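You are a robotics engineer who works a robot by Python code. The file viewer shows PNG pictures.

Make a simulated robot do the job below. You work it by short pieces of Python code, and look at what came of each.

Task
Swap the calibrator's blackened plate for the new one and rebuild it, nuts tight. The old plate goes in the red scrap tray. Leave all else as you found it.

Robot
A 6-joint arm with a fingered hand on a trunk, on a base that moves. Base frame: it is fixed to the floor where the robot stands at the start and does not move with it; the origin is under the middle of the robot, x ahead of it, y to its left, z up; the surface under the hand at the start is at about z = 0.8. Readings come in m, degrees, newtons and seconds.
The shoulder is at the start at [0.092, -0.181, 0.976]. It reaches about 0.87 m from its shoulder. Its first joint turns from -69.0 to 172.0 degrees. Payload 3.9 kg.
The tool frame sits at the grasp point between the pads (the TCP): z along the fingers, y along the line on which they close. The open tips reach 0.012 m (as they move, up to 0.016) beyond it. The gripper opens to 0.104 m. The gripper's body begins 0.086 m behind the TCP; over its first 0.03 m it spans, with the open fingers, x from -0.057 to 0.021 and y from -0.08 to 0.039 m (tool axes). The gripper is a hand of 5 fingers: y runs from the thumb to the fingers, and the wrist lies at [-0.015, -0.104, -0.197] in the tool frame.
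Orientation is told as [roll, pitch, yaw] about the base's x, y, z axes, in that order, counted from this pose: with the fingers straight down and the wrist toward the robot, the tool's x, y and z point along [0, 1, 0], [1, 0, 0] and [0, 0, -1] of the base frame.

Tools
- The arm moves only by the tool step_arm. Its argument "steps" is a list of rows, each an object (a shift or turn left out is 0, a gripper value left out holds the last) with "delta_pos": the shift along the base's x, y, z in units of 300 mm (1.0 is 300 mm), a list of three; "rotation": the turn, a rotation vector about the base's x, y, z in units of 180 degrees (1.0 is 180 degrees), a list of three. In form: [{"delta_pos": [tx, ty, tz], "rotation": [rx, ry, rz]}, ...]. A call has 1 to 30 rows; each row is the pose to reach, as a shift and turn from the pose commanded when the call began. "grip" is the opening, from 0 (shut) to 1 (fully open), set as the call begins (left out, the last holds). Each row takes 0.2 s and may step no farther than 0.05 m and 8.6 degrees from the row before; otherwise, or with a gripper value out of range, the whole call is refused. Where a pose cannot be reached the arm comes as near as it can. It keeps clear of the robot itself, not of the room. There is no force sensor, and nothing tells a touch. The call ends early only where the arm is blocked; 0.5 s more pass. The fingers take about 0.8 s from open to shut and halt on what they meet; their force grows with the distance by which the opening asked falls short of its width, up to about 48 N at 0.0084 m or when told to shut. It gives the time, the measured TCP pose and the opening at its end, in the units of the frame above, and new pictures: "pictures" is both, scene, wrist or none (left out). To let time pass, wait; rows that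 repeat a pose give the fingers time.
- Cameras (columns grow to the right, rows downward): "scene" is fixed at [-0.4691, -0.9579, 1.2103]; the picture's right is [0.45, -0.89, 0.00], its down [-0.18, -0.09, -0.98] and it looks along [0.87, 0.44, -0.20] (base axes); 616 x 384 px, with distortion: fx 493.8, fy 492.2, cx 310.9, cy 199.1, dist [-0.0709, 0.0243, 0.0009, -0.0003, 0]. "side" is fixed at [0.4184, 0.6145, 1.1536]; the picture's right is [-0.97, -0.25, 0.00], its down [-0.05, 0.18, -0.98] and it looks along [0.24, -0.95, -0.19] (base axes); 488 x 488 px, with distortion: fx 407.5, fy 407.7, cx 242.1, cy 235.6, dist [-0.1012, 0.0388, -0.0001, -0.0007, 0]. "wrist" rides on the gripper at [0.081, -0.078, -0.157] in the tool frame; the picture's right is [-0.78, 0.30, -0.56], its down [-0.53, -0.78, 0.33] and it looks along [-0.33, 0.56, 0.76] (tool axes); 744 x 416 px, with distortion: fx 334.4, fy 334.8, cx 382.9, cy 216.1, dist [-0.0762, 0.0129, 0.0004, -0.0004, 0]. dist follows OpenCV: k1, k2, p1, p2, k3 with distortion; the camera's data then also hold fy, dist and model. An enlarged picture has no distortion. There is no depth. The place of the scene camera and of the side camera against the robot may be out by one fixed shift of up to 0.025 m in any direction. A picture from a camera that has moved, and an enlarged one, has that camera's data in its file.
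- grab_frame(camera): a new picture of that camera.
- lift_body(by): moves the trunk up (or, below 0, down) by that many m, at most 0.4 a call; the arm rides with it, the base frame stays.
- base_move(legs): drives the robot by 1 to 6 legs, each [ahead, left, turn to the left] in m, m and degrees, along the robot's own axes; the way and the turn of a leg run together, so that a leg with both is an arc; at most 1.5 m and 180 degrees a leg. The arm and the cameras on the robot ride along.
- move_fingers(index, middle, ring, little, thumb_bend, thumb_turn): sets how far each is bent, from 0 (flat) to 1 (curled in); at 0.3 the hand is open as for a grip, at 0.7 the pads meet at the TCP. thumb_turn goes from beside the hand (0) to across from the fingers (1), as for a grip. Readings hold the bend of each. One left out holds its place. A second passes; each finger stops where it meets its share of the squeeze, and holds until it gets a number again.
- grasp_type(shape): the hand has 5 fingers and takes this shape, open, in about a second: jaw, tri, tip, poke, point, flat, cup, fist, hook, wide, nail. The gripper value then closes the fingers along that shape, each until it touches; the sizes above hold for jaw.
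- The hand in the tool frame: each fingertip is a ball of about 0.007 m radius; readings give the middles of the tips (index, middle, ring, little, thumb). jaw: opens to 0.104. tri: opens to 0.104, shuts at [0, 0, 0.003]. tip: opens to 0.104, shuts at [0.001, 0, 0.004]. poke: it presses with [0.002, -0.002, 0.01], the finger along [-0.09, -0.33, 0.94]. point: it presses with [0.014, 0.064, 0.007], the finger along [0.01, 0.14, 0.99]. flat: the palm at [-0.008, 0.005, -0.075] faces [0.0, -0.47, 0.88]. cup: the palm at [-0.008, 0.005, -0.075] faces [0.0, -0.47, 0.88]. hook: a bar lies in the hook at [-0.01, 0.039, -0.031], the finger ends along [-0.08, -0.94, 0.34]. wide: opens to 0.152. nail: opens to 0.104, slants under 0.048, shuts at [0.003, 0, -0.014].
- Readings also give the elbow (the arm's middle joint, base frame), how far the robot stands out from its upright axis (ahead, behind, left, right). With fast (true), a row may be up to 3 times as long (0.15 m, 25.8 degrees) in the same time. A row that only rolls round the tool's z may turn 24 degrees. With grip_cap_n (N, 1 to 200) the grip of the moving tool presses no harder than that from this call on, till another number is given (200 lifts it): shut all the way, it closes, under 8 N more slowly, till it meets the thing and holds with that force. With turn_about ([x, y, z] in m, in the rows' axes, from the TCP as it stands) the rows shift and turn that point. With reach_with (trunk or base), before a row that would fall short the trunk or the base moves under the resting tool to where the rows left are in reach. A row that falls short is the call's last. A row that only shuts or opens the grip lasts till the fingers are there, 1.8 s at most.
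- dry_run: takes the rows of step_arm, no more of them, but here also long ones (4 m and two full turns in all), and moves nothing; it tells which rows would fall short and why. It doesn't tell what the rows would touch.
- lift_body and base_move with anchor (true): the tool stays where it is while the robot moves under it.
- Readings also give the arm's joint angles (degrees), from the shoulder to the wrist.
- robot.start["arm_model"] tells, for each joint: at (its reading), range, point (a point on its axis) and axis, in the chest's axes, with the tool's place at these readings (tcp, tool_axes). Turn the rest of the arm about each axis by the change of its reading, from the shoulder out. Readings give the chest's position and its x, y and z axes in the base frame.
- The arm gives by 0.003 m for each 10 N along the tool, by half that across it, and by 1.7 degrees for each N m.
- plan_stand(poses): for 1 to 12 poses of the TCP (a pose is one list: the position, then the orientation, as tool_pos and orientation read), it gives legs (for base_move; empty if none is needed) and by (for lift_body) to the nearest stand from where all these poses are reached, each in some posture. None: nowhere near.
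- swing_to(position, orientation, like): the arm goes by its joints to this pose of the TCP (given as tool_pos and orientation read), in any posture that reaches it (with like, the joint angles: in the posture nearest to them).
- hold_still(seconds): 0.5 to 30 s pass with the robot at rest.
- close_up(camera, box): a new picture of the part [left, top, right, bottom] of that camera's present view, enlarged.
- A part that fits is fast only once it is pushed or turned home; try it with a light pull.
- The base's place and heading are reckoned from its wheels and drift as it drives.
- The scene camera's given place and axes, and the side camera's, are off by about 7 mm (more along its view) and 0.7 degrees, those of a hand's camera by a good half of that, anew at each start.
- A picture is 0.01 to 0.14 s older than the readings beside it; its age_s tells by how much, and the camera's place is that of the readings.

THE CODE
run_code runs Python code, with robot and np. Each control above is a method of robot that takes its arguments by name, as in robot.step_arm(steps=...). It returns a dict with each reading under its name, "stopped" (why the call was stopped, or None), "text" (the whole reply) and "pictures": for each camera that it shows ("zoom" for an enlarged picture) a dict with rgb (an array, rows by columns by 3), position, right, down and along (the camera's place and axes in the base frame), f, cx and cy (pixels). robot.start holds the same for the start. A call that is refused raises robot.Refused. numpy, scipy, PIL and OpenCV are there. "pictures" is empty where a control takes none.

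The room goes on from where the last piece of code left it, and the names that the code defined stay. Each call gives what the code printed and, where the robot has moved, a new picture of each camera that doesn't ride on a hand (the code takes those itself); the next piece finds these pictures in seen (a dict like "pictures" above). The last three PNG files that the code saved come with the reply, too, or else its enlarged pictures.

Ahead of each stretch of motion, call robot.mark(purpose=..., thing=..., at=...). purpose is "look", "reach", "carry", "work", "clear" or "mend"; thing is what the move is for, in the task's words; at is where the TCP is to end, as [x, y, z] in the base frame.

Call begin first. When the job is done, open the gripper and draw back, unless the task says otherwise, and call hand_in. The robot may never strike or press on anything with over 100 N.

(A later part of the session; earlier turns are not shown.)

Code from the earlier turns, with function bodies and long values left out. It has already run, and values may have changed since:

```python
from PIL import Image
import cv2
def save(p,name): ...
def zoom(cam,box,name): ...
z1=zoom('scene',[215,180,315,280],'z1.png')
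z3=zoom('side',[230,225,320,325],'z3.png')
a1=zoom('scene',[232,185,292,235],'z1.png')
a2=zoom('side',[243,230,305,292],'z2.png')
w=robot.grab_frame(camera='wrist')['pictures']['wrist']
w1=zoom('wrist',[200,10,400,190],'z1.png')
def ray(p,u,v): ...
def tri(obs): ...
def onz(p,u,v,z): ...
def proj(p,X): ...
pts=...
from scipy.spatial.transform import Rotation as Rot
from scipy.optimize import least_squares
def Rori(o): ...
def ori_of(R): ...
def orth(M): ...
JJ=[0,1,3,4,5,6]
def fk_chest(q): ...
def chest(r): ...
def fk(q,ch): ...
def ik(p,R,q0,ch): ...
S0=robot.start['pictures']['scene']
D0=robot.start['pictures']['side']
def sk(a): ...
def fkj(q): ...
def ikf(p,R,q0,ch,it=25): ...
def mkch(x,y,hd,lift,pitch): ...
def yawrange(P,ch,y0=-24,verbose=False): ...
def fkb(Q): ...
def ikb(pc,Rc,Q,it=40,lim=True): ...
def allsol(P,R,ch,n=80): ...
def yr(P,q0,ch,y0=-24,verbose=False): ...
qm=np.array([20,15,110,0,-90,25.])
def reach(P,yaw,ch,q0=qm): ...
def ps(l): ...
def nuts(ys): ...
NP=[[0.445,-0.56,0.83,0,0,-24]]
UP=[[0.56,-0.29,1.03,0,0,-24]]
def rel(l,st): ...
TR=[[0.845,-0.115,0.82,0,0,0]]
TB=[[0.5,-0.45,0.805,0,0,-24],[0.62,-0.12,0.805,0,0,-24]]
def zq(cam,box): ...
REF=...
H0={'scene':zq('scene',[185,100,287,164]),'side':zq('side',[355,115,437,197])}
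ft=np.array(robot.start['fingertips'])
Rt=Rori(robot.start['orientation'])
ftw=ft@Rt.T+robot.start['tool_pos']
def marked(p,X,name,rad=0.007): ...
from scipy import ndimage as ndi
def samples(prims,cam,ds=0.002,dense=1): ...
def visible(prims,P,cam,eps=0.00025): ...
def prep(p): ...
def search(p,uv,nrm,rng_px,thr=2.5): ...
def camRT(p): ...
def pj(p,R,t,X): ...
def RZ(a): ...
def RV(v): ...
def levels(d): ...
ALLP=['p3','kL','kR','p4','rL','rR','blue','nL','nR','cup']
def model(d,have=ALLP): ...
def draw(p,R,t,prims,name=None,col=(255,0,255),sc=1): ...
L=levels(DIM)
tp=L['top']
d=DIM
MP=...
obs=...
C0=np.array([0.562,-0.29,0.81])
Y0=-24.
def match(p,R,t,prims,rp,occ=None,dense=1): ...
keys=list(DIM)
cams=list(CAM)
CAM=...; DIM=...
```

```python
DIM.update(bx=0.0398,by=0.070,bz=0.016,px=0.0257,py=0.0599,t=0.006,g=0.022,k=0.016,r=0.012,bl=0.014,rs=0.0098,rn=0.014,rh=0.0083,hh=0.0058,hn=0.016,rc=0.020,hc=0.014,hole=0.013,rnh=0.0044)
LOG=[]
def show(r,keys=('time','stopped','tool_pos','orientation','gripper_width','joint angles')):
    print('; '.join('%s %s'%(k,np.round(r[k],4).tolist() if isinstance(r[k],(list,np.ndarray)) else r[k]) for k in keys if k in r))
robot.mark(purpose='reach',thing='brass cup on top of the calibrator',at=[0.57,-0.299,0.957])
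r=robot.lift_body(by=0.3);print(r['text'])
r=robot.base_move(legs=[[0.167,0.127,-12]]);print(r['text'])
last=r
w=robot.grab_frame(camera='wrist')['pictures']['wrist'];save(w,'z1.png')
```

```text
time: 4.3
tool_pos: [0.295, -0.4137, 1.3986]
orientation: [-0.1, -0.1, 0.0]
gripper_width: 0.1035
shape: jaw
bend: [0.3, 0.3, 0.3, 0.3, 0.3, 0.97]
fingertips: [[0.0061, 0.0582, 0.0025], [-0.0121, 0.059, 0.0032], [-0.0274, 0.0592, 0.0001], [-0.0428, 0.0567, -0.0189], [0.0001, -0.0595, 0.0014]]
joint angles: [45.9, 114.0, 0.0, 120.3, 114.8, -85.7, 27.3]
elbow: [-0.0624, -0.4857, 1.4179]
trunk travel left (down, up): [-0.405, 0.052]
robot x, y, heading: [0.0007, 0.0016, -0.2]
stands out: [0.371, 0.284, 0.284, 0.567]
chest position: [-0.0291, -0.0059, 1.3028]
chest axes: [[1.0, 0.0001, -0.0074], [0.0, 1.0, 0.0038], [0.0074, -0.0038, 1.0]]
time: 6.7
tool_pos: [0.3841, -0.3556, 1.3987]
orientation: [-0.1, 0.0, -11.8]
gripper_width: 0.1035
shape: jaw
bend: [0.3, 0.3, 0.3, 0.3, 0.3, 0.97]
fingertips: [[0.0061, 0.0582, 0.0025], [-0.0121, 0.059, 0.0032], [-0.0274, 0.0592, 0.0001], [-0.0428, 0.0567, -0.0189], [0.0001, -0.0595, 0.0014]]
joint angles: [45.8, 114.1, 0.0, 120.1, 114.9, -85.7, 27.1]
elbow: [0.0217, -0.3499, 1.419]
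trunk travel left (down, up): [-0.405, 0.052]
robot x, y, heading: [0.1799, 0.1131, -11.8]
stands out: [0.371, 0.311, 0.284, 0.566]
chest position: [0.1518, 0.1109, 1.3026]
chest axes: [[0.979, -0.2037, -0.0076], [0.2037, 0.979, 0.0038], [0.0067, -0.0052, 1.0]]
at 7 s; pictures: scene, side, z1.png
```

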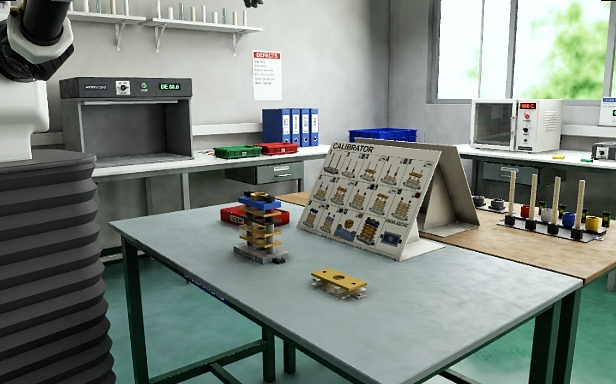

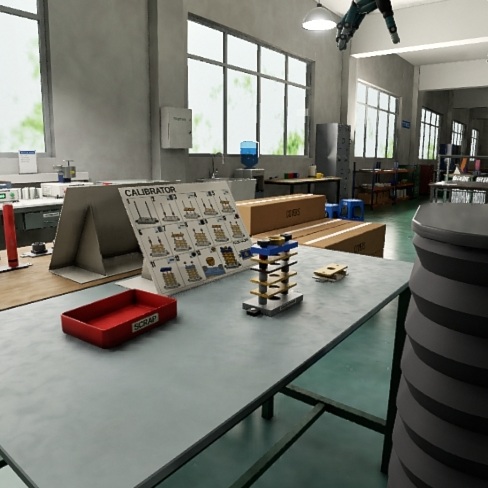

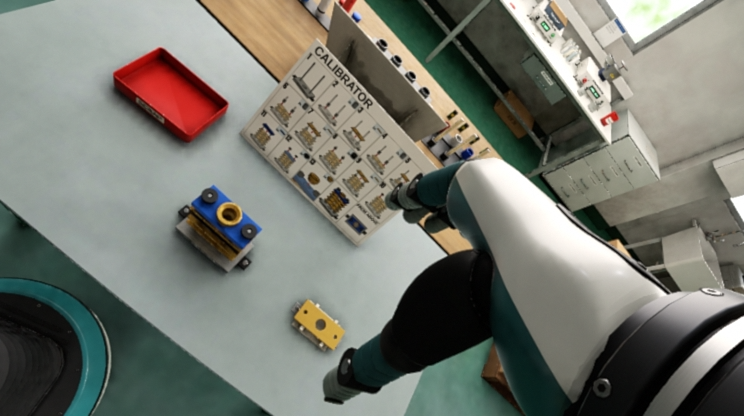

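```python
def fitcam(pics,R,t,prims,rps=(9,6,4,3,2),occ=None,prior=0.02):
    for rp in rps:
        Ms=[(p,match(p,R,t,prims,rp,occ)) for p in pics];SP=samples(prims,t)[0]
        def res(x):
            Q=RV(x[:3]*1e-3);return np.concatenate([((pj(p,Q@R,Q@t+x[3:]*1e-3,SP[i])-q)*n).sum(1) for p,(i,q,n) in Ms]+[x*prior])
        s=least_squares(res,np.zeros(6),loss='cauchy',f_scale=rp/5,max_nfev=15)
        Q=RV(s.x[:3]*1e-3);R,t=Q@R,Q@t+s.x[3:]*1e-3
    return R,t,(len(s.fun),round(float(np.median(np.abs(s.fun))),2),round(float((np.abs(s.fun)<0.8).mean()),2))
def coarse(p,R,t,prims,rad=30):
    # 2D chamfer shift of the projected model, returned as a camera turn
    g=prep(p);gx=[ndi.sobel(c,1) for c in g];gy=[ndi.sobel(c,0) for c in g]
    P,T,_=samples(prims,t);v=visible(prims,P,t);P=P[v];T=T[v];uv=pj(p,R,t,P);tg=pj(p,R,t,P+1e-4*T)-uv;tg/=np.linalg.norm(tg,axis=1,keepdims=True)+1e-12
    H,W=g[0].shape;best=(-1,0,0)
    for du in range(-rad,rad+1,2):
        for dv in range(-rad,rad+1,2):
            u=np.round(uv[:,0]+du).astype(int);vv=np.round(uv[:,1]+dv).astype(int);ok=(u>=0)&(u<W)&(vv>=0)&(vv<H)
            u=u[ok];vv=vv[ok];sc=sum((-a[vv,u]*tg[ok,1]+b[vv,u]*tg[ok,0])**2 for a,b in zip(gx,gy))
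            sc=np.minimum(np.sqrt(sc),60).sum()/max(ok.sum(),1)
            if sc>best[0]:best=(sc,du,dv)
    c=uv[(uv[:,0]>0)&(uv[:,0]<W)&(uv[:,1]>0)&(uv[:,1]<H)].mean(0)
    def dr(u,v):d=np.array([(u-p['cx'])/p['f'],(v-p['cy'])/p['f'],1]);return d/np.linalg.norm(d)
    a=dr(*c);b=dr(c[0]+best[1],c[1]+best[2]);return R@RV(np.cross(b,a)),best
CW=np.array([0.5699,-0.2988,0.7959]);RW=RZ(-24.46)
def bbox_for(full,X,m=8):
    uv=proj(full,X);H,W=full['rgb'].shape[:2]
    return [int(max(0,uv[:,0].min()-m)),int(max(0,uv[:,1].min()-m)),int(min(W,uv[:,0].max()+m)),int(min(H,uv[:,1].max()+m))]
def corners(prims):
    P,_,_=samples([q for q in prims],np.array([1.,0,1]));return P
VIEWS=[]
for c in ('scene','side'):
    R,t,q=fitcam(REF[c],*CAM[c],model(DIM),rps=(3,2));CAM[c]=(R,t);print(c,q)
R,t,q=fitcam(REF['wrist'],*CAM['wrist'],model(DIM),rps=(3,2));VIEW0=dict(R=R,t=t,nom=camRT(REF['wrist'][0]),tool=(robot.start['tool_pos'],robot.start['orientation']))
Rn,tn=VIEW0['nom'];Rw=Rn@R.T;print(q,tn-Rw@t,Rot.from_matrix(Rw).as_euler('xyz',degrees=True))
p=zq('wrist',bbox_for(w,corners(model(DIM))@RW.T+CW,10));Rn,tn=camRT(p);R=RW.T@Rn;t=RW.T@(tn-CW)
R,b=coarse(p,R,t,model(DIM),40);print(b)
R,t,q=fitcam([p],R,t,model(DIM));Rw=Rn@R.T;print(q,tn-Rw@t,Rot.from_matrix(Rw).as_euler('xyz',degrees=True))
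VIEWS.append(dict(R=R,t=t,nom=(Rn,tn),tool=(last['tool_pos'],last['orientation']),pics=[p],have=list(ALLP)))
draw(p,R,t,model(DIM),'z1.png',sc=2)
pN=zq('wrist',[265,285,375,365]);save(pN,'z2.png');pT=zq('wrist',[100,35,240,150]);save(pT,'z3.png')
ch=chest(last);q=np.array(last['joint angles'])[JJ];p0=np.array(last['tool_pos']);p1=np.array([0.57,-0.299,1.03])
for s in np.linspace(0,1,11):
    q,e,sv=ikf(p0+s*(p1-p0),Rori([0,0,-11.8-s*12.6]),q,ch);print(q.round(0),round(e,4),round(sv,3))
```

```text
scene (1936, 0.33, 0.81)
side (2152, 0.3, 0.89)
(1337, 0.54, 0.66) [ 0.5712 -0.2986  0.7942] [  0.1258  -0.148  -24.3952]
(np.float64(57.26748303560308), -8, -12)
(824, 0.32, 0.79) [ 0.5758 -0.2936  0.7936] [  0.1453  -0.2096 -24.2259]
[ 47. 112. 120. 114. -87.  27.] 0.0 0.025
[  53.   92.  126.  100. -101.   37.] 0.0132 0.021
[ 33. 113. 130. 103. -73.  40.] 0.0256 0.003
[ 39.  86. 135.  87. -96.  46.] 0.041 0.021
[ 21. 106. 137.  88. -70.  52.] 0.0361 0.004
[ 25.  79. 138.  74. -93.  51.] 0.0413 0.019
[  4. 102. 138.  72. -64.  61.] 0.0211 0.003
[ -1.  93. 137.  59. -68.  63.] 0.0 0.018
[-17. 109. 134.  49. -50.  80.] 0.0 0.044
[-30. 119. 130.  38. -41.  98.] 0.0 0.061
[-41. 128. 124.  26. -35. 116.] 0.0 0.066
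at 7 s; pictures: z1.png, z2.png, z3.png
```

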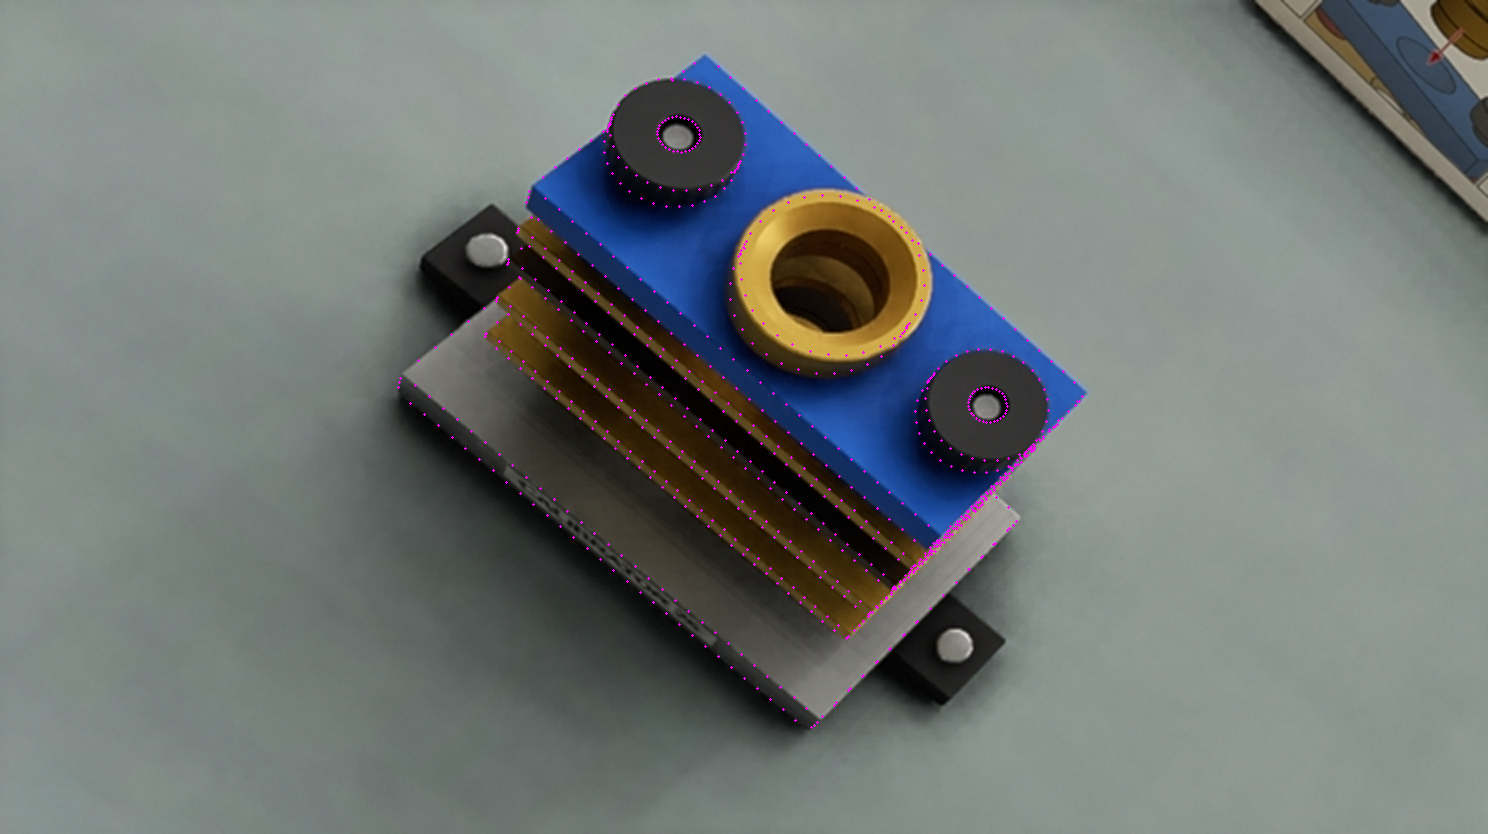

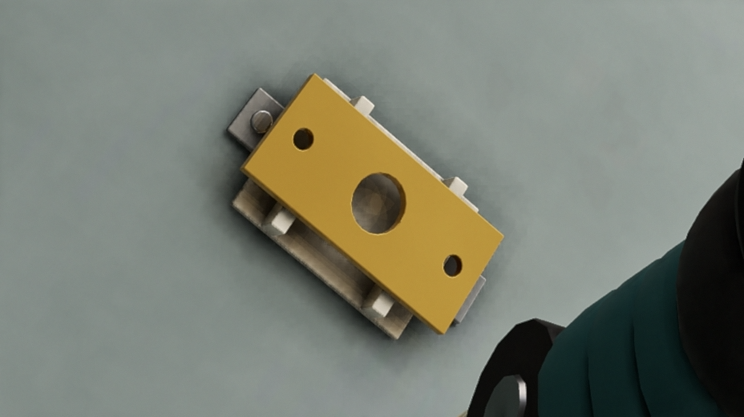

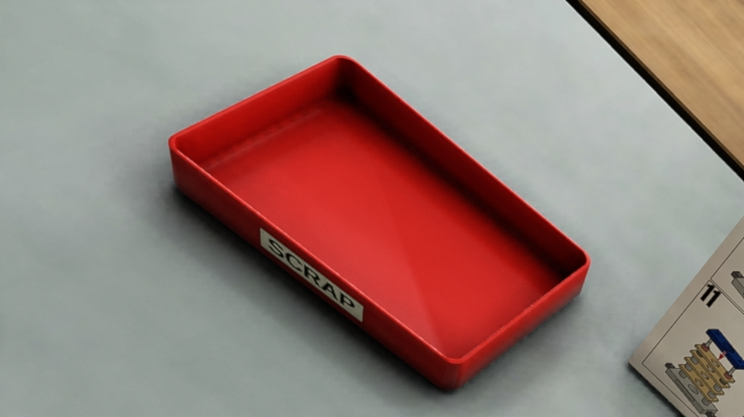

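```python
P1=np.array([0.575,-0.294,1.04])
sols=allsol(P1,Rori([0,0,-24.3]),ch,150)
for q,s in sols: print(q.round(0),round(s,3))
qs=np.array(last['joint angles'])[JJ];qg,_,_=ikf(P1,Rori([0,0,-24.3]),qm,ch,60);print('goal',qg)
for s in np.linspace(0,1,11):
    p,R,J,pp=fkj(qs+s*(qg-qs));print(ch[1]@p+ch[0],ori_of(ch[1]@R).round(0),(ch[1]@pp[2]+ch[0]).round(2))
cR=np.array([0.5758,-0.2936,0])+RZ(-24.3)@[0,-0.046,0.957];cL=np.array([0.5758,-0.2936,0])+RZ(-24.3)@[0,0.046,0.957]
for P in (cR,cL):
    q,e,s=ikf(P,Rori([0,0,-24]),qm,ch,60);print(P,q.round(0),yr(P,q,ch,verbose=False))
# reach on the table
for b in np.arange(0.1,-0.41,-0.05):
    row=[]
    for a in np.arange(-0.15,0.21,0.05):
        P=np.array([0.5758,-0.2936,0.805])+RZ(-24.3)@[a,b,0];q,e,s=ikf(P,Rori([0,0,-24]),[10,20,80,20,-55,10],ch,60)
        row.append('%4d/%3d'%(q[1],q[2]) if e<1e-3 else '    -   ')
    print('%5.2f'%b,' '.join(row))
```

```text
[  20.   18.  121.   11. -104.   18.] 0.059
[-40. 130. 124.  28. -34. 116.] 0.066
[  20.   47.  111. -143.   90. -155.] 0.068
goal [  19.9501   18.4532  120.9598   10.5068 -103.8484   17.8804]
[ 0.3835 -0.3516  1.4005] [ -0.  -0. -12.] [ 0.02 -0.35  1.42]
[ 0.4171 -0.3727  1.372 ] [ -2.  -1. -10.] [ 0.05 -0.38  1.38]
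[ 0.4505 -0.3875  1.3403] [-4. -2. -9.] [ 0.09 -0.39  1.34]
[ 0.4825 -0.396   1.3058] [-5. -3. -8.] [ 0.12 -0.4   1.3 ]
[ 0.5116 -0.3981  1.269 ] [-5. -4. -8.] [ 0.16 -0.4   1.25]
[ 0.5366 -0.3941  1.2306] [-5. -5. -9.] [ 0.19 -0.39  1.21]
[ 0.5566 -0.3844  1.1912] [ -5.  -5. -11.] [ 0.21 -0.37  1.16]
[ 0.5708 -0.3692  1.1515] [ -4.  -5. -13.] [ 0.23 -0.33  1.12]
[ 0.5788 -0.3488  1.1124] [ -2.  -4. -17.] [ 0.25 -0.3   1.08]
[ 0.5802 -0.3237  1.0749] [ -1.  -3. -20.] [ 0.26 -0.25  1.04]
[ 0.575  -0.294   1.0401] [ -0.  -0. -24.] [ 0.26 -0.2   1.02]
[ 0.5569 -0.3355  0.957 ] [  7.  29. 115.  18. -84.  22.] [-104, 76]
[ 0.5947 -0.2517  0.957 ] [ 14.   4. 113.  -3. -91.  11.] [-104, 66]
 0.10  -16/115  -12/108   -8/100   -5/ 90   -3/ 79   -1/ 65    0/ 46     -   
 0.05   -4/117   -1/110    0/102    2/ 93    3/ 81    4/ 68    4/ 49     -   
 0.00    8/118    9/112   10/103   10/ 94   10/ 83   10/ 69   10/ 50     -   
-0.05   22/118   21/111   20/103   19/ 94   17/ 82   16/ 68   15/ 48     -   
-0.10   36/115   33/109   30/101   27/ 92   24/ 80   22/ 66   20/ 44     -   
-0.15   50/111   44/106   39/ 98   35/ 89   31/ 77   27/ 61   24/ 35     -   
-0.20   62/103   54/101   47/ 94   41/ 84   36/ 71   32/ 54     -        -   
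-0.25   70/ 91   60/ 94   53/ 88   46/ 77   40/ 63   35/ 40     -        -   
-0.30     -      65/ 88   57/ 80   49/ 68   43/ 51     -        -        -   
-0.35   72/ 79   68/ 79   58/ 69   51/ 54     -        -        -        -   
-0.40   78/ 70   67/ 65   58/ 52     -        -        -        -        -
at 7 s; pictures: none, as the robot has not moved
```

```python
r=robot.grasp_type(shape='tri');print(r['text'])
like=np.zeros(7);like[JJ]=qg
r=robot.swing_to(position=[0.575,-0.294,1.04],orientation=[0,0,-24.3],like=like.tolist());print(r['text'])
last=r
w=robot.grab_frame(camera='wrist')['pictures']['wrist'];save(w,'z1.png')
```

```text
time: 7.6
tool_pos: [0.3852, -0.3555, 1.3981]
orientation: [-0.1, 0.0, -11.8]
gripper_width: 0.1019
shape: tri
bend: [0.31, 0.3, 0.94, 0.93, 0.3, 0.97]
fingertips: [[0.008, 0.0576, 0.0027], [-0.0096, 0.0589, 0.0043], [-0.0249, -0.0072, -0.0537], [-0.0368, -0.0094, -0.0559], [-0.0005, -0.0598, 0.002]]
joint angles: [45.8, 114.3, 0.0, 120.1, 114.9, -85.6, 27.2]
elbow: [0.0217, -0.3499, 1.419]
trunk travel left (down, up): [-0.405, 0.052]
robot x, y, heading: [0.1798, 0.113, -11.8]
stands out: [0.37, 0.311, 0.284, 0.566]
chest position: [0.1513, 0.1107, 1.3026]
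chest axes: [[0.979, -0.2037, -0.0074], [0.2038, 0.979, 0.0039], [0.0064, -0.0054, 1.0]]
time: 12.4
tool_pos: [0.5759, -0.2945, 1.0398]
orientation: [0.1, 0.1, -24.4]
gripper_width: 0.1019
shape: tri
bend: [0.31, 0.3, 0.95, 0.96, 0.3, 0.97]
fingertips: [[0.008, 0.0576, 0.0027], [-0.0096, 0.0589, 0.0043], [-0.025, -0.0069, -0.0549], [-0.0358, -0.0077, -0.0616], [-0.0005, -0.0598, 0.002]]
joint angles: [19.9, 18.6, 0.0, 121.7, 10.7, -104.3, 18.3]
elbow: [0.2629, -0.1994, 1.018]
trunk travel left (down, up): [-0.405, 0.052]
robot x, y, heading: [0.1798, 0.113, -11.8]
stands out: [0.543, 0.311, 0.284, 0.382]
chest position: [0.1537, 0.1116, 1.3026]
chest axes: [[0.979, -0.2037, -0.0088], [0.2038, 0.979, 0.0027], [0.0081, -0.0045, 1.0]]
at 12 s; pictures: scene, side, z1.png
```

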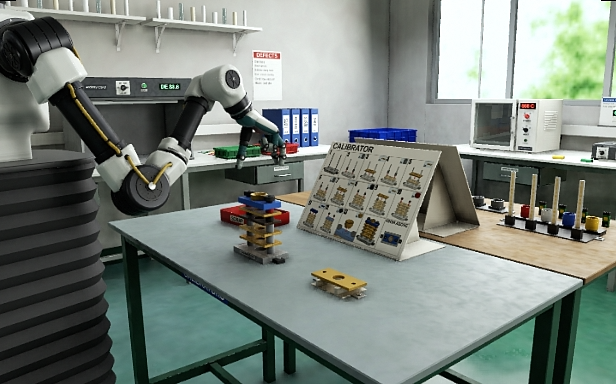

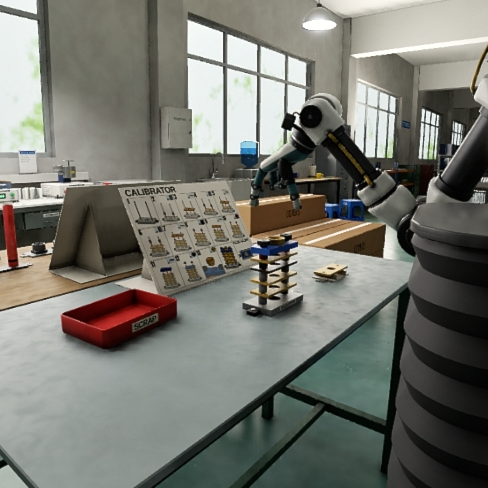

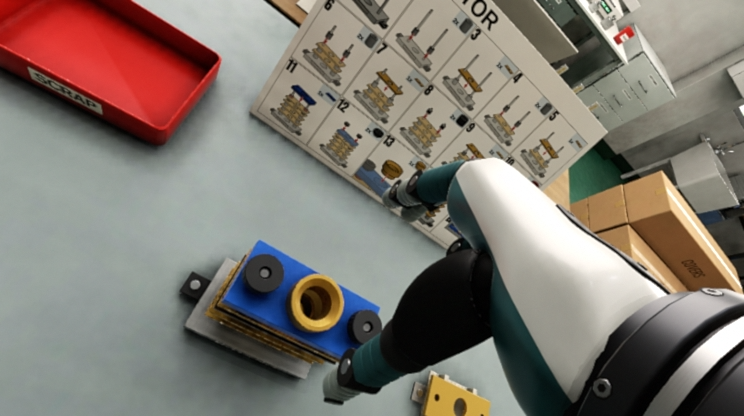

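```python
DIM['rc']=0.021
def tool_of(r): return Rori(r['orientation']),np.array(r['tool_pos'])
Rn,tn=camRT(w);Rt,pt=tool_of(last);print('cam in tool',Rt.T@(tn-pt),Rt.T@Rn)
Rn0,tn0=VIEWS[0]['nom'];Rt0,pt0=Rori(VIEWS[0]['tool'][1]),np.array(VIEWS[0]['tool'][0]);print('cam in tool',Rt0.T@(tn0-pt0),Rt0.T@Rn0)
CW=np.array([0.5758,-0.2936,0.7936]);RW=RZ(-24.23)
p=zq('wrist',bbox_for(w,corners(model(DIM))@RW.T+CW,6));Rn,tn=camRT(p);R=RW.T@Rn;t=RW.T@(tn-CW)
R,b=coarse(p,R,t,model(DIM),40);print(b)
R,t,q=fitcam([p],R,t,model(DIM));Rw=Rn@R.T;print(q,tn-Rw@t,Rot.from_matrix(Rw).as_euler('xyz',degrees=True))
VIEWS.append(dict(R=R,t=t,nom=(Rn,tn),tool=(last['tool_pos'],last['orientation']),pics=[p],have=list(ALLP)))
draw(p,R,t,model(DIM),'z1.png',sc=2)
H1={'scene':zq('scene',[212,105,314,169]),'side':zq('side',[236,138,318,220])}
ftw=np.array(last['fingertips'])@Rt.T+pt;ftc=(ftw-CW)@RW
def markC(p,cam,Xc,name,rad=0.007,sc=2):
    im=cv2.resize(p['rgb'],None,fx=sc,fy=sc,interpolation=cv2.INTER_CUBIC);R,t=cam
    for x,uv in zip(np.atleast_2d(Xc),pj(p,R,t,np.atleast_2d(Xc))):
        d=(x-t)@R[:,2];uv=(uv+.5)*sc-.5;cv2.circle(im,(int(round(uv[0])),int(round(uv[1]))),max(2,int(sc*p['f']*rad/d)),(255,0,255),1)
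    Image.fromarray(im).save(name)
markC(H1['scene'],CAM['scene'],ftc,'z2.png');markC(H1['side'],CAM['side'],ftc,'z3.png')
```

```text
cam in tool [ 0.0806 -0.0786 -0.1575] [[-0.7775 -0.5338 -0.3324]
 [ 0.2955 -0.7767  0.5563]
 [-0.5551  0.3343  0.7616]]
cam in tool [ 0.0814 -0.0777 -0.1565] [[-0.7771 -0.5337 -0.3338]
 [ 0.2936 -0.7763  0.5578]
 [-0.5568  0.3354  0.7599]]
(np.float64(54.14235054731673), -2, 10)
(838, 0.44, 0.75) [ 0.5728 -0.2929  0.7946] [ -0.0581  -0.0996 -24.1181]
at 12 s; pictures: z1.png, z2.png, z3.png
```

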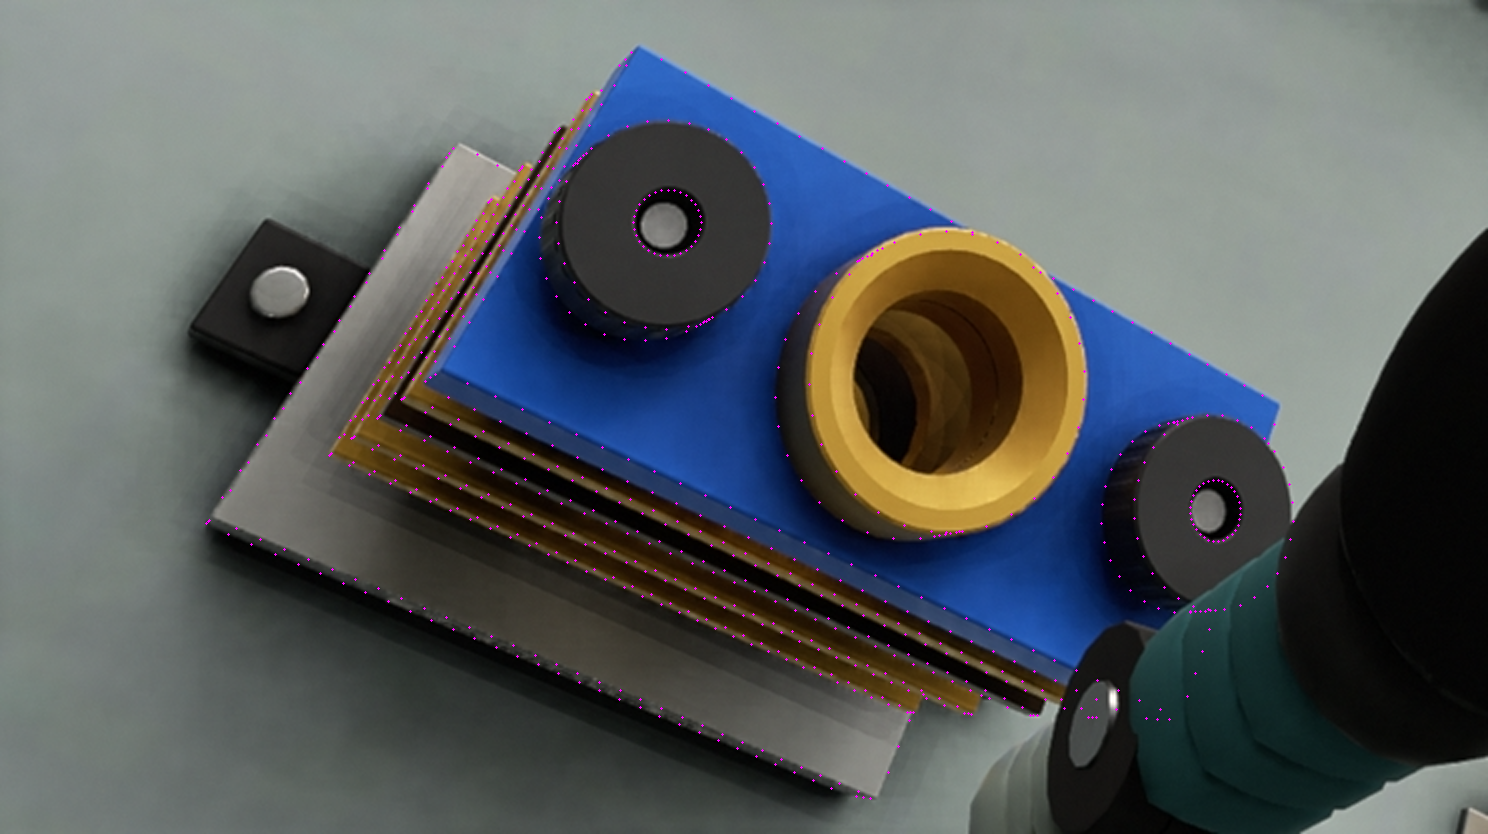

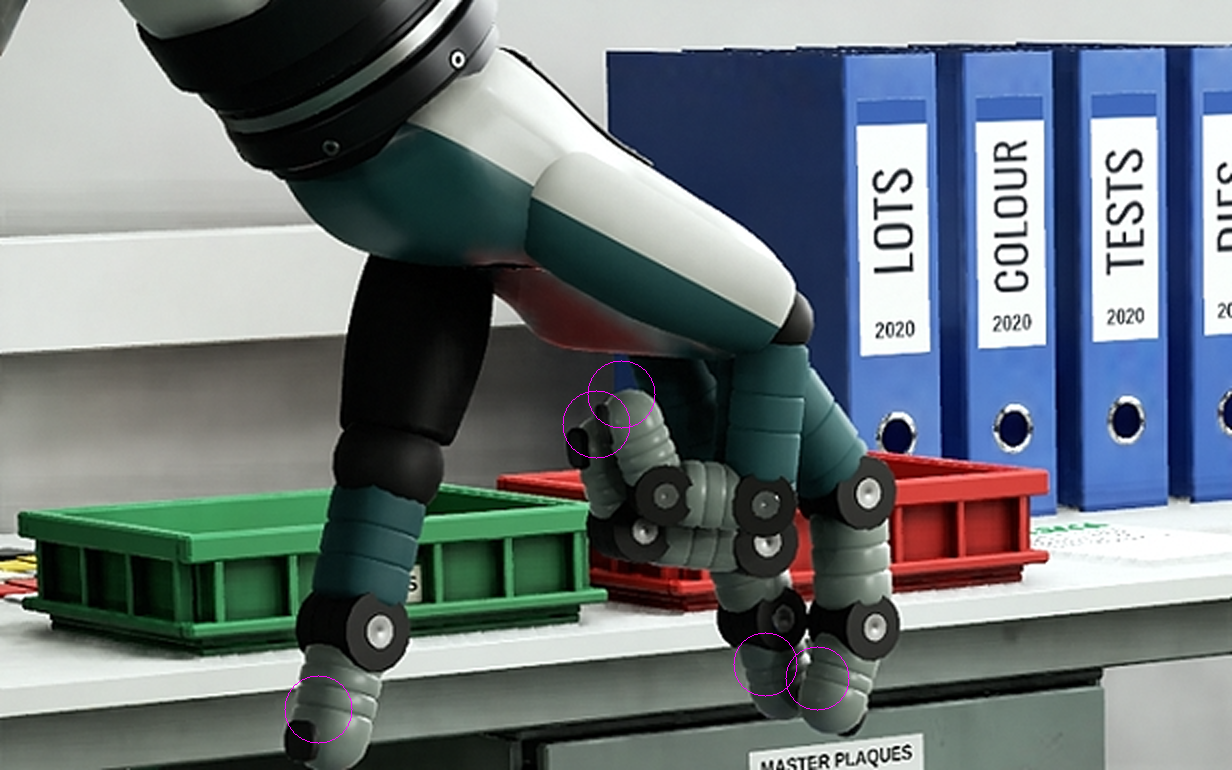

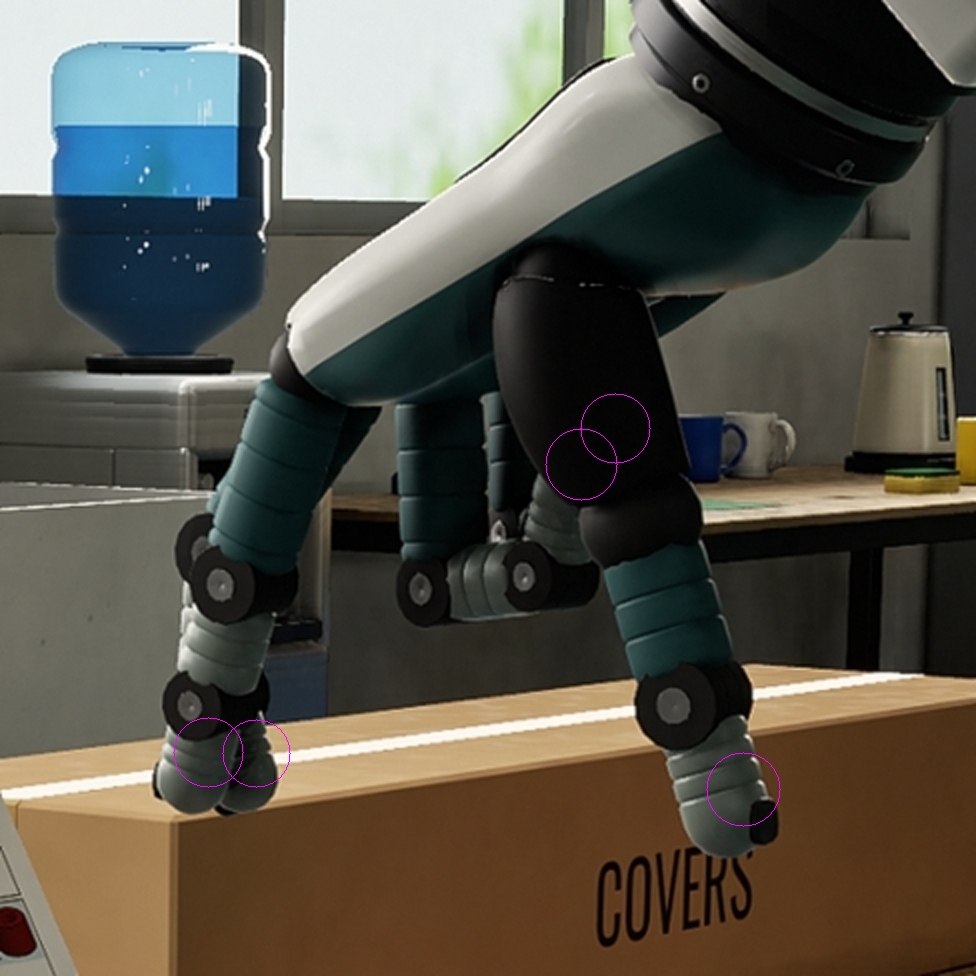

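```python
def fit_tips(H,tips,rads,x0=np.zeros(3),a0=15,a1=165):
    x=np.array(x0,float);an=np.radians(np.linspace(a0,a1,24));dr=np.zeros(len(tips))
    for rp in(5,3,2):
        Ms=[]
        for c,p in H.items():
            R,t=CAM[c]
            for j,(X,rd) in enumerate(zip(tips,rads)):
                uv=pj(p,R,t,(X+x)[None])[0];rr=p['f']*(rd+dr[j])/((X+x-t)@R[:,2]);n=np.stack([np.cos(an),np.sin(an)],1)
                off,ok=search(p,uv+rr*n,n,rp);Ms.append((c,p,j,n[ok],(uv+(rr+off[:,None])*n)[ok]))
        def res(v):
            o=[]
            for c,p,j,n,q in Ms:
                R,t=CAM[c];X=tips[j]+v[:3]*1e-3;uv=pj(p,R,t,X[None])[0];o.append(np.linalg.norm(q-uv,axis=1)-p['f']*(rads[j]+v[3+j]*1e-3)/((X-t)@R[:,2]))
            return np.concatenate(o+[v[3:]*2])
        s=least_squares(res,np.r_[x,dr]*1e3,loss='cauchy',f_scale=rp/5);x=s.x[:3]*1e-3;dr=s.x[3:]*1e-3
    return x,dr,np.median(np.abs(s.fun))
x,dr,m=fit_tips(H1,ftc[[0,1,4]],[0.007,0.007,0.008],RW.T@[0.0033,-0.0023,-0.0059]);print(x,dr,m,'CW',CW-RW@x)
CW=CW-RW@x
YAW=-24.2;RW=RZ(YAW)
def Wp(a,b,z): return CW+RW@np.array([a,b,z])
def Cp(X): return (np.array(X)-CW)@RW
markC(H1['scene'],CAM['scene'],ftc+x,'z2.png');markC(H1['side'],CAM['side'],ftc+x,'z3.png')
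# nominal camera in the tool frame, and the camera as fitted
V=VIEWS[-1];Rt,pt=Rori([0,0,-24.3]),np.array([0.5755,-0.2943,1.0399])
HE=(Rt.T@RW@V['R'],Rt.T@(CW+RW@V['t']-pt));print('hand-eye',HE)
def hitC(p,R,t,u,v,z):
    o,d=ray(p,u,v);Rn,_=camRT(p);d=R@Rn.T@d;return t+d*(z-t[2])/d[2]
V=VIEWS[0]
print('new plate',[hitC(pN,V['R'],V['t'],u,v,0.0235) for u,v in((303,138),(378,203),(452,265))])
print('tray top',[hitC(pT,V['R'],V['t'],u,v,0.032) for u,v in((168,140),(340,53),(593,259),(450,363))],'bottom',[hitC(pT,V['R'],V['t'],u,v,0.0) for u,v in((174,186),(450,392),(585,290))])
wf=dict(w);wf.update({k:V['pics'][0][k] for k in('position','right','down','along')})
print('table edge',[hitC(wf,V['R'],V['t'],u,v,0.0) for u,v in((2,203),(268,413))],'manual',[hitC(wf,V['R'],V['t'],u,v,0.0) for u,v in((241,134),(359,247))])
CMD=[np.array([0.575,-0.294,1.04]),Rori([0,0,-24.3])]
def row(p,R): return {'delta_pos':((np.array(p)-CMD[0])/0.3).tolist(),'rotation':(Rot.from_matrix(R@CMD[1].T).as_rotvec()/np.pi).tolist()}
for a,b in [(-0.125,0.1),(-0.125,0.075),(-0.125,0),(-0.125,-0.14),(-0.045,-0.15),(-0.045,-0.19),(0.02,-0.15),(0.02,-0.19),(0,-0.295)]:
    r=robot.dry_run(steps=[row(Wp(a,b,0.2),Rori([0,0,YAW])),row(Wp(a,b,0.1),Rori([0,0,YAW])),row(Wp(a,b,0.012),Rori([0,0,YAW]))]);print(a,b,r['text'].split('\n')[0][:200])
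for b in(0.046,-0.046):
  for sg in(1,-1):
    r=robot.dry_run(steps=[row(Wp(0,b,0.165),Rori([0,0,YAW+sg*k*10])) for k in range(0,13)]);print(b,sg,r['text'].split('\n')[0][:260])
```

```text
[ 0.0037 -0.0003 -0.0053] [0.0001 0.     0.0001] 0.20685385060293981 CW [ 0.5726 -0.2918  0.7989]
hand-eye (array([[-0.78  , -0.5304, -0.332 ],
       [ 0.2949, -0.7795,  0.5526],
       [-0.5519,  0.3331,  0.7645]]), array([ 0.081 , -0.0776, -0.1622]))
new plate [array([ 0.0007, -0.2548,  0.0235]), array([ 0.0003, -0.3009,  0.0235]), array([ 0.0005, -0.3471,  0.0235])]
tray top [array([0.1051, 0.3986, 0.032 ]), array([0.2378, 0.4129, 0.032 ]), array([0.2602, 0.2147, 0.032 ]), array([0.1212, 0.2034, 0.032 ])] bottom [array([0.0996, 0.3916, 0.    ]), array([0.121 , 0.1992, 0.    ]), array([0.2566, 0.2108, 0.    ])]
table edge [array([-0.2008,  0.2917,  0.    ]), array([-0.2007, -0.3215,  0.    ])] manual [array([0.2393, 0.1475, 0.    ]), array([ 0.2385, -0.275 ,  0.    ])]
-0.125 0.1 would fall short: row 1, 2, 3 (row 1: the arm would meet the robot's body; short by 0.053 m and 0.0 degrees; no clear posture reaches the last pose from here; it does with the base 0.071 m ahead and 0
-0.125 0.075 would fall short: row 1, 2, 3 (row 1: the arm would meet the robot's body; short by 0.041 m and 0.0 degrees; no clear posture reaches the last pose from here; it does with the base 0.071 m ahead and 0
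-0.125 0 would fall short: row 1 (row 1: joint 3 at its end (1 is at the shoulder); short by 0.005 m and 0.0 degrees; another posture of the arm reaches the last pose; with reach_with the robot looks for a pla
-0.125 -0.14 would fall short: row 1, 2, 3 (row 1: the arm can't take that pose from this posture; short by 0.106 m and 0.0 degrees; another posture of the arm reaches the last pose; with reach_with the robot look
-0.045 -0.15 would fall short: row 1, 2 (row 1: the arm can't take that pose from this posture; short by 0.06 m and 0.0 degrees; another posture of the arm reaches the last pose; with reach_with the robot looks fo
-0.045 -0.19 would fall short: row 1, 2, 3 (row 1: the arm can't take that pose from this posture; short by 0.096 m and 0.0 degrees; another posture of the arm reaches the last pose; with reach_with the robot look
0.02 -0.15 every row is in reach
0.02 -0.19 every row is in reach
0 -0.295 would fall short: row 1, 2, 3 (row 1: the arm can't take that pose from this posture; short by 0.164 m and 0.0 degrees; another posture of the arm reaches the last pose; with reach_with the robot look
0.046 1 would fall short: row 12, 13 (row 12: joint 5 at its end (1 is at the shoulder); short by 0.002 m and 6.0 degrees; the last pose is in reach with the trunk moved by 0.05 m; with reach_with the robot looks for a place from which the rows are in reach)
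0.046 -1 would fall short: row 11, 12, 13 (row 11: joint 5 at its end (1 is at the shoulder); short by 0.002 m and 10.0 degrees; no clear posture reaches the last pose from here; it does with the base 0.141 m ahead and 0.141 to the left; it does with the tool turned by
-0.046 1 would fall short: row 12, 13 (row 12: joint 5 at its end (1 is at the shoulder); short by 0.002 m and 3.0 degrees; the last pose is in reach with the trunk moved by -0.05 m; with reach_with the robot looks for a place from which the rows are in reach)
-0.046 -1 would fall short: row 11, 12, 13 (row 11: joint 5 at its end (1 is at the shoulder); short by 0.003 m and 12.0 degrees; no clear posture reaches the last pose from here; it does with the base 0.071 m ahead and 0.071 to the left and the trunk moved by -0.15; it
at 12 s; pictures: scene, side, z2.png, z3.png
```

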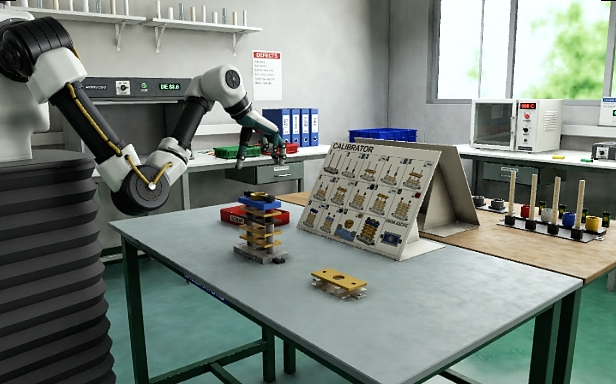

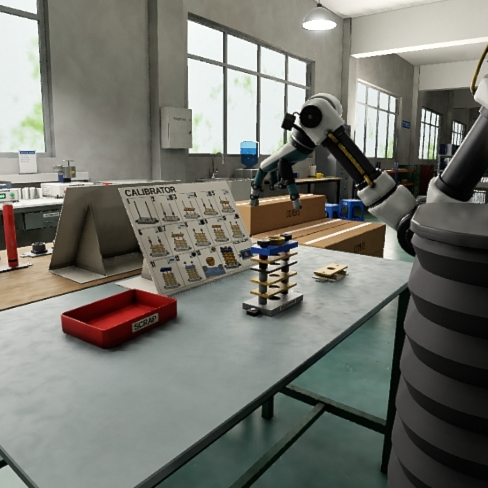

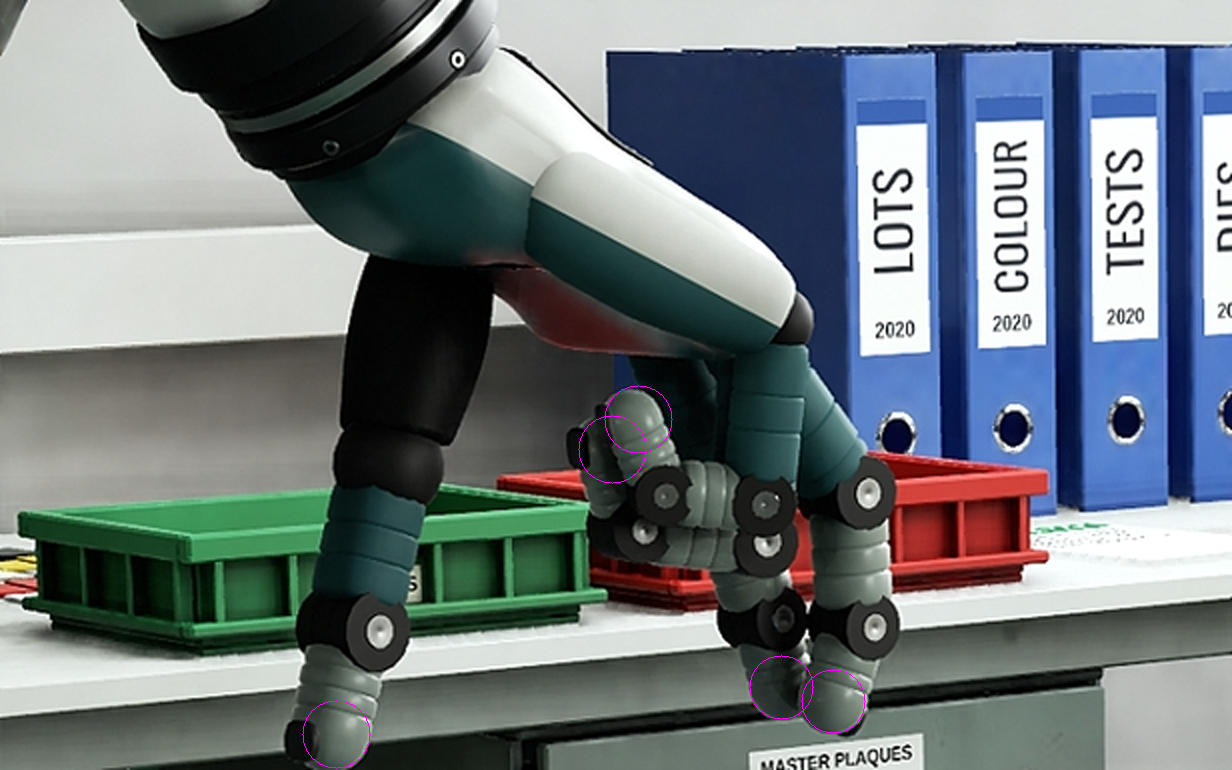

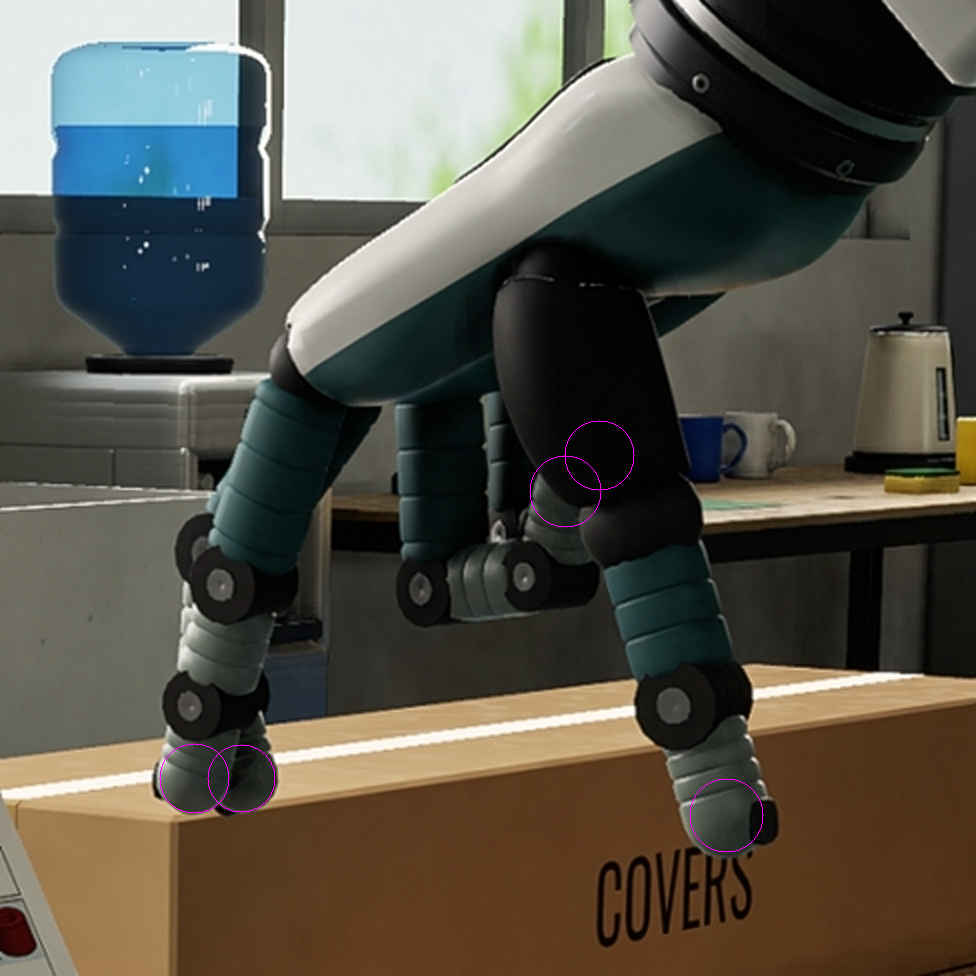

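```python
ch=chest(last)
def solve_path(pts_,yaw=YAW,q0=None):
    q=np.array(last['joint angles'])[JJ] if q0 is None else q0;p=np.array(last['tool_pos']);smin=1
    for P in pts_:
        n=max(1,int(np.linalg.norm(P-p)/0.02))
        for k in range(1,n+1):
            q,e,s=ikf(p+(P-p)*k/n,Rori([0,0,yaw]),q,ch);smin=min(smin,s)
            if e>1e-3:return None,0
        p=P
    return q,s
for z in(0.012,0.06,0.12,0.185):
    print('z',z,'a=',np.arange(-0.15,0.21,0.05))
    for b in np.arange(0.1,-0.36,-0.05):
        o=[]
        for a in np.arange(-0.15,0.21,0.05):
            q,s=solve_path([Wp(0.05,-0.05,z),Wp(a,b,z)]);o.append('%3d:%4d/%3d'%(s*1000,q[1],q[2]) if q is not None else '      -     ')
        print('%5.2f'%b,' '.join(o))
```

```text
z 0.012 a= [-0.15 -0.1  -0.05  0.    0.05  0.1   0.15  0.2 ]
 0.10  83: -17/116  87: -12/109  91:  -8/101  93:  -5/ 92  93:  -3/ 81  90:  -1/ 68  76:   0/ 50       -     
 0.05  84:  -5/119  89:  -1/112  93:   0/104  96:   2/ 95  96:   3/ 84  93:   4/ 70  82:   4/ 53   1:   5/ 10
 0.00  82:   8/120  87:  10/113  92:  10/105  96:  11/ 96  97:  10/ 85  94:  10/ 71  83:  10/ 54   2:   9/  7
-0.05  76:  23/119  84:  22/113  90:  21/105  94:  19/ 96  95:  18/ 84  91:  16/ 71  75:  15/ 52       -     
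-0.10  65:  38/117  79:  35/111  87:  31/103  90:  28/ 94  90:  25/ 83  85:  22/ 68  63:  20/ 48       -     
-0.15  43:  52/112  66:  46/107  80:  41/100  82:  36/ 91  82:  31/ 79  75:  28/ 64  46:  24/ 41       -     
-0.20  16:  66/103  47:  56/102  64:  49/ 95  71:  42/ 86  72:  37/ 74  62:  32/ 57   1:  28/ 17       -     
-0.25       -       32:  63/ 95  51:  55/ 89  60:  47/ 79  61:  41/ 66  43:  36/ 45       -            -     
-0.30       -       23:  68/ 89  41:  59/ 82  51:  51/ 70  47:  44/ 54       -            -            -     
-0.35       -       19:  70/ 81  38:  60/ 71  42:  52/ 57   9:  45/ 26       -            -            -     
z 0.06 a= [-0.15 -0.1  -0.05  0.    0.05  0.1   0.15  0.2 ]
 0.10  76: -21/124  83: -15/117  90: -10/109  95:  -6/100  99:  -3/ 89  99:  -1/ 76  91:   0/ 60  51:   0/ 36
 0.05  73:  -6/127  80:  -2/120  88:   0/112  95:   2/102 100:   3/ 91 101:   4/ 79  96:   5/ 63  56:   5/ 39
 0.00  66:  10/128  74:  12/121  84:  12/113  93:  12/104  99:  12/ 93 102:  11/ 80  97:  11/ 64  54:  10/ 40
-0.05  54:  30/128  66:  28/121  78:  25/113  89:  22/103  98:  20/ 92 100:  18/ 79  90:  16/ 63  46:  15/ 37
-0.10  29:  54/124  53:  44/119  71:  38/111  85:  33/102  95:  28/ 91  95:  25/ 77  80:  22/ 60  29:  19/ 29
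-0.15       -       27:  63/114  61:  50/108  80:  42/ 99  89:  36/ 87  85:  31/ 73  66:  27/ 54       -     
-0.20       -            -       44:  61/103  70:  50/ 94  77:  42/ 82  73:  36/ 67  48:  31/ 45       -     
-0.25       -            -       29:  69/ 97  58:  55/ 88  66:  46/ 75  58:  40/ 58   2:  34/ 18       -     
-0.30       -            -       23:  74/ 89  50:  59/ 79  55:  49/ 65  36:  42/ 43       -            -     
-0.35       -            -       27:  74/ 80  45:  60/ 68  38:  50/ 50       -            -            -     
z 0.12 a= [-0.15 -0.1  -0.05  0.    0.05  0.1   0.15  0.2 ]
 0.10       -       72: -18/125  82: -11/116  91:  -7/107 100:  -4/ 96 105:  -2/ 84 103:   0/ 69  74:   0/ 49
 0.05  58:  -7/136  66:  -2/128  76:   0/119  87:   3/110  97:   4/ 99 105:   5/ 87 105:   5/ 72  77:   6/ 52
 0.00  46:  14/138  56:  15/130  68:  15/121  81:  14/111  94:  13/100 103:  13/ 88 105:  12/ 73  75:  11/ 53
-0.05  22:  47/137  41:  38/130  58:  32/122  74:  27/112  89:  23/100 101:  20/ 87  99:  18/ 72  69:  16/ 51
-0.10       -            -       44:  50/120  66:  40/110  84:  33/ 99  96:  28/ 85  90:  24/ 69  58:  21/ 47
-0.15       -            -            -       56:  52/107  77:  42/ 96  88:  35/ 82  78:  29/ 65  40:  25/ 38
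-0.20       -            -            -       42:  63/102  69:  49/ 91  77:  40/ 76  63:  34/ 58       -     
-0.25       -            -            -       30:  71/ 96  61:  54/ 84  65:  44/ 69  43:  37/ 46       -     
-0.30       -            -            -       26:  75/ 88  53:  57/ 75  50:  47/ 57       -            -     
-0.35       -            -            -       32:  73/ 78  45:  57/ 62  21:  47/ 34       -            -     
z 0.185 a= [-0.15 -0.1  -0.05  0.    0.05  0.1   0.15  0.2 ]
 0.10       -       62: -20/131  72: -13/122  83:  -8/113  95:  -4/102 105:  -2/ 90 108:   0/ 76  85:   0/ 58
 0.05  45:  -9/143  53:  -3/135  63:   0/126  76:   3/116  89:   4/105 102:   5/ 92 108:   6/ 78  87:   6/ 60
 0.00       -       38:  20/138  52:  18/128  67:  17/118  83:  15/106  97:  14/ 94 105:  13/ 79  85:  12/ 61
-0.05       -            -       38:  41/129  58:  32/118  76:  26/107  92:  23/ 94  99:  20/ 79  79:  17/ 60
-0.10       -            -            -       45:  49/117  68:  38/105  86:  31/ 92  90:  26/ 76  69:  22/ 56
-0.15       -            -            -       21:  69/114  60:  48/102  78:  38/ 88  80:  32/ 72  56:  27/ 50
-0.20       -            -            -            -       51:  57/ 97  70:  45/ 83  68:  37/ 66  35:  31/ 38
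-0.25       -            -            -            -       43:  63/ 91  62:  49/ 76  53:  40/ 56       -     
-0.30       -            -            -            -       40:  66/ 82  52:  51/ 65  28:  42/ 38       -     
-0.35       -            -            -            -       38:  65/ 70  36:  52/ 49       -            -
at 12 s; pictures: none, as the robot has not moved
```

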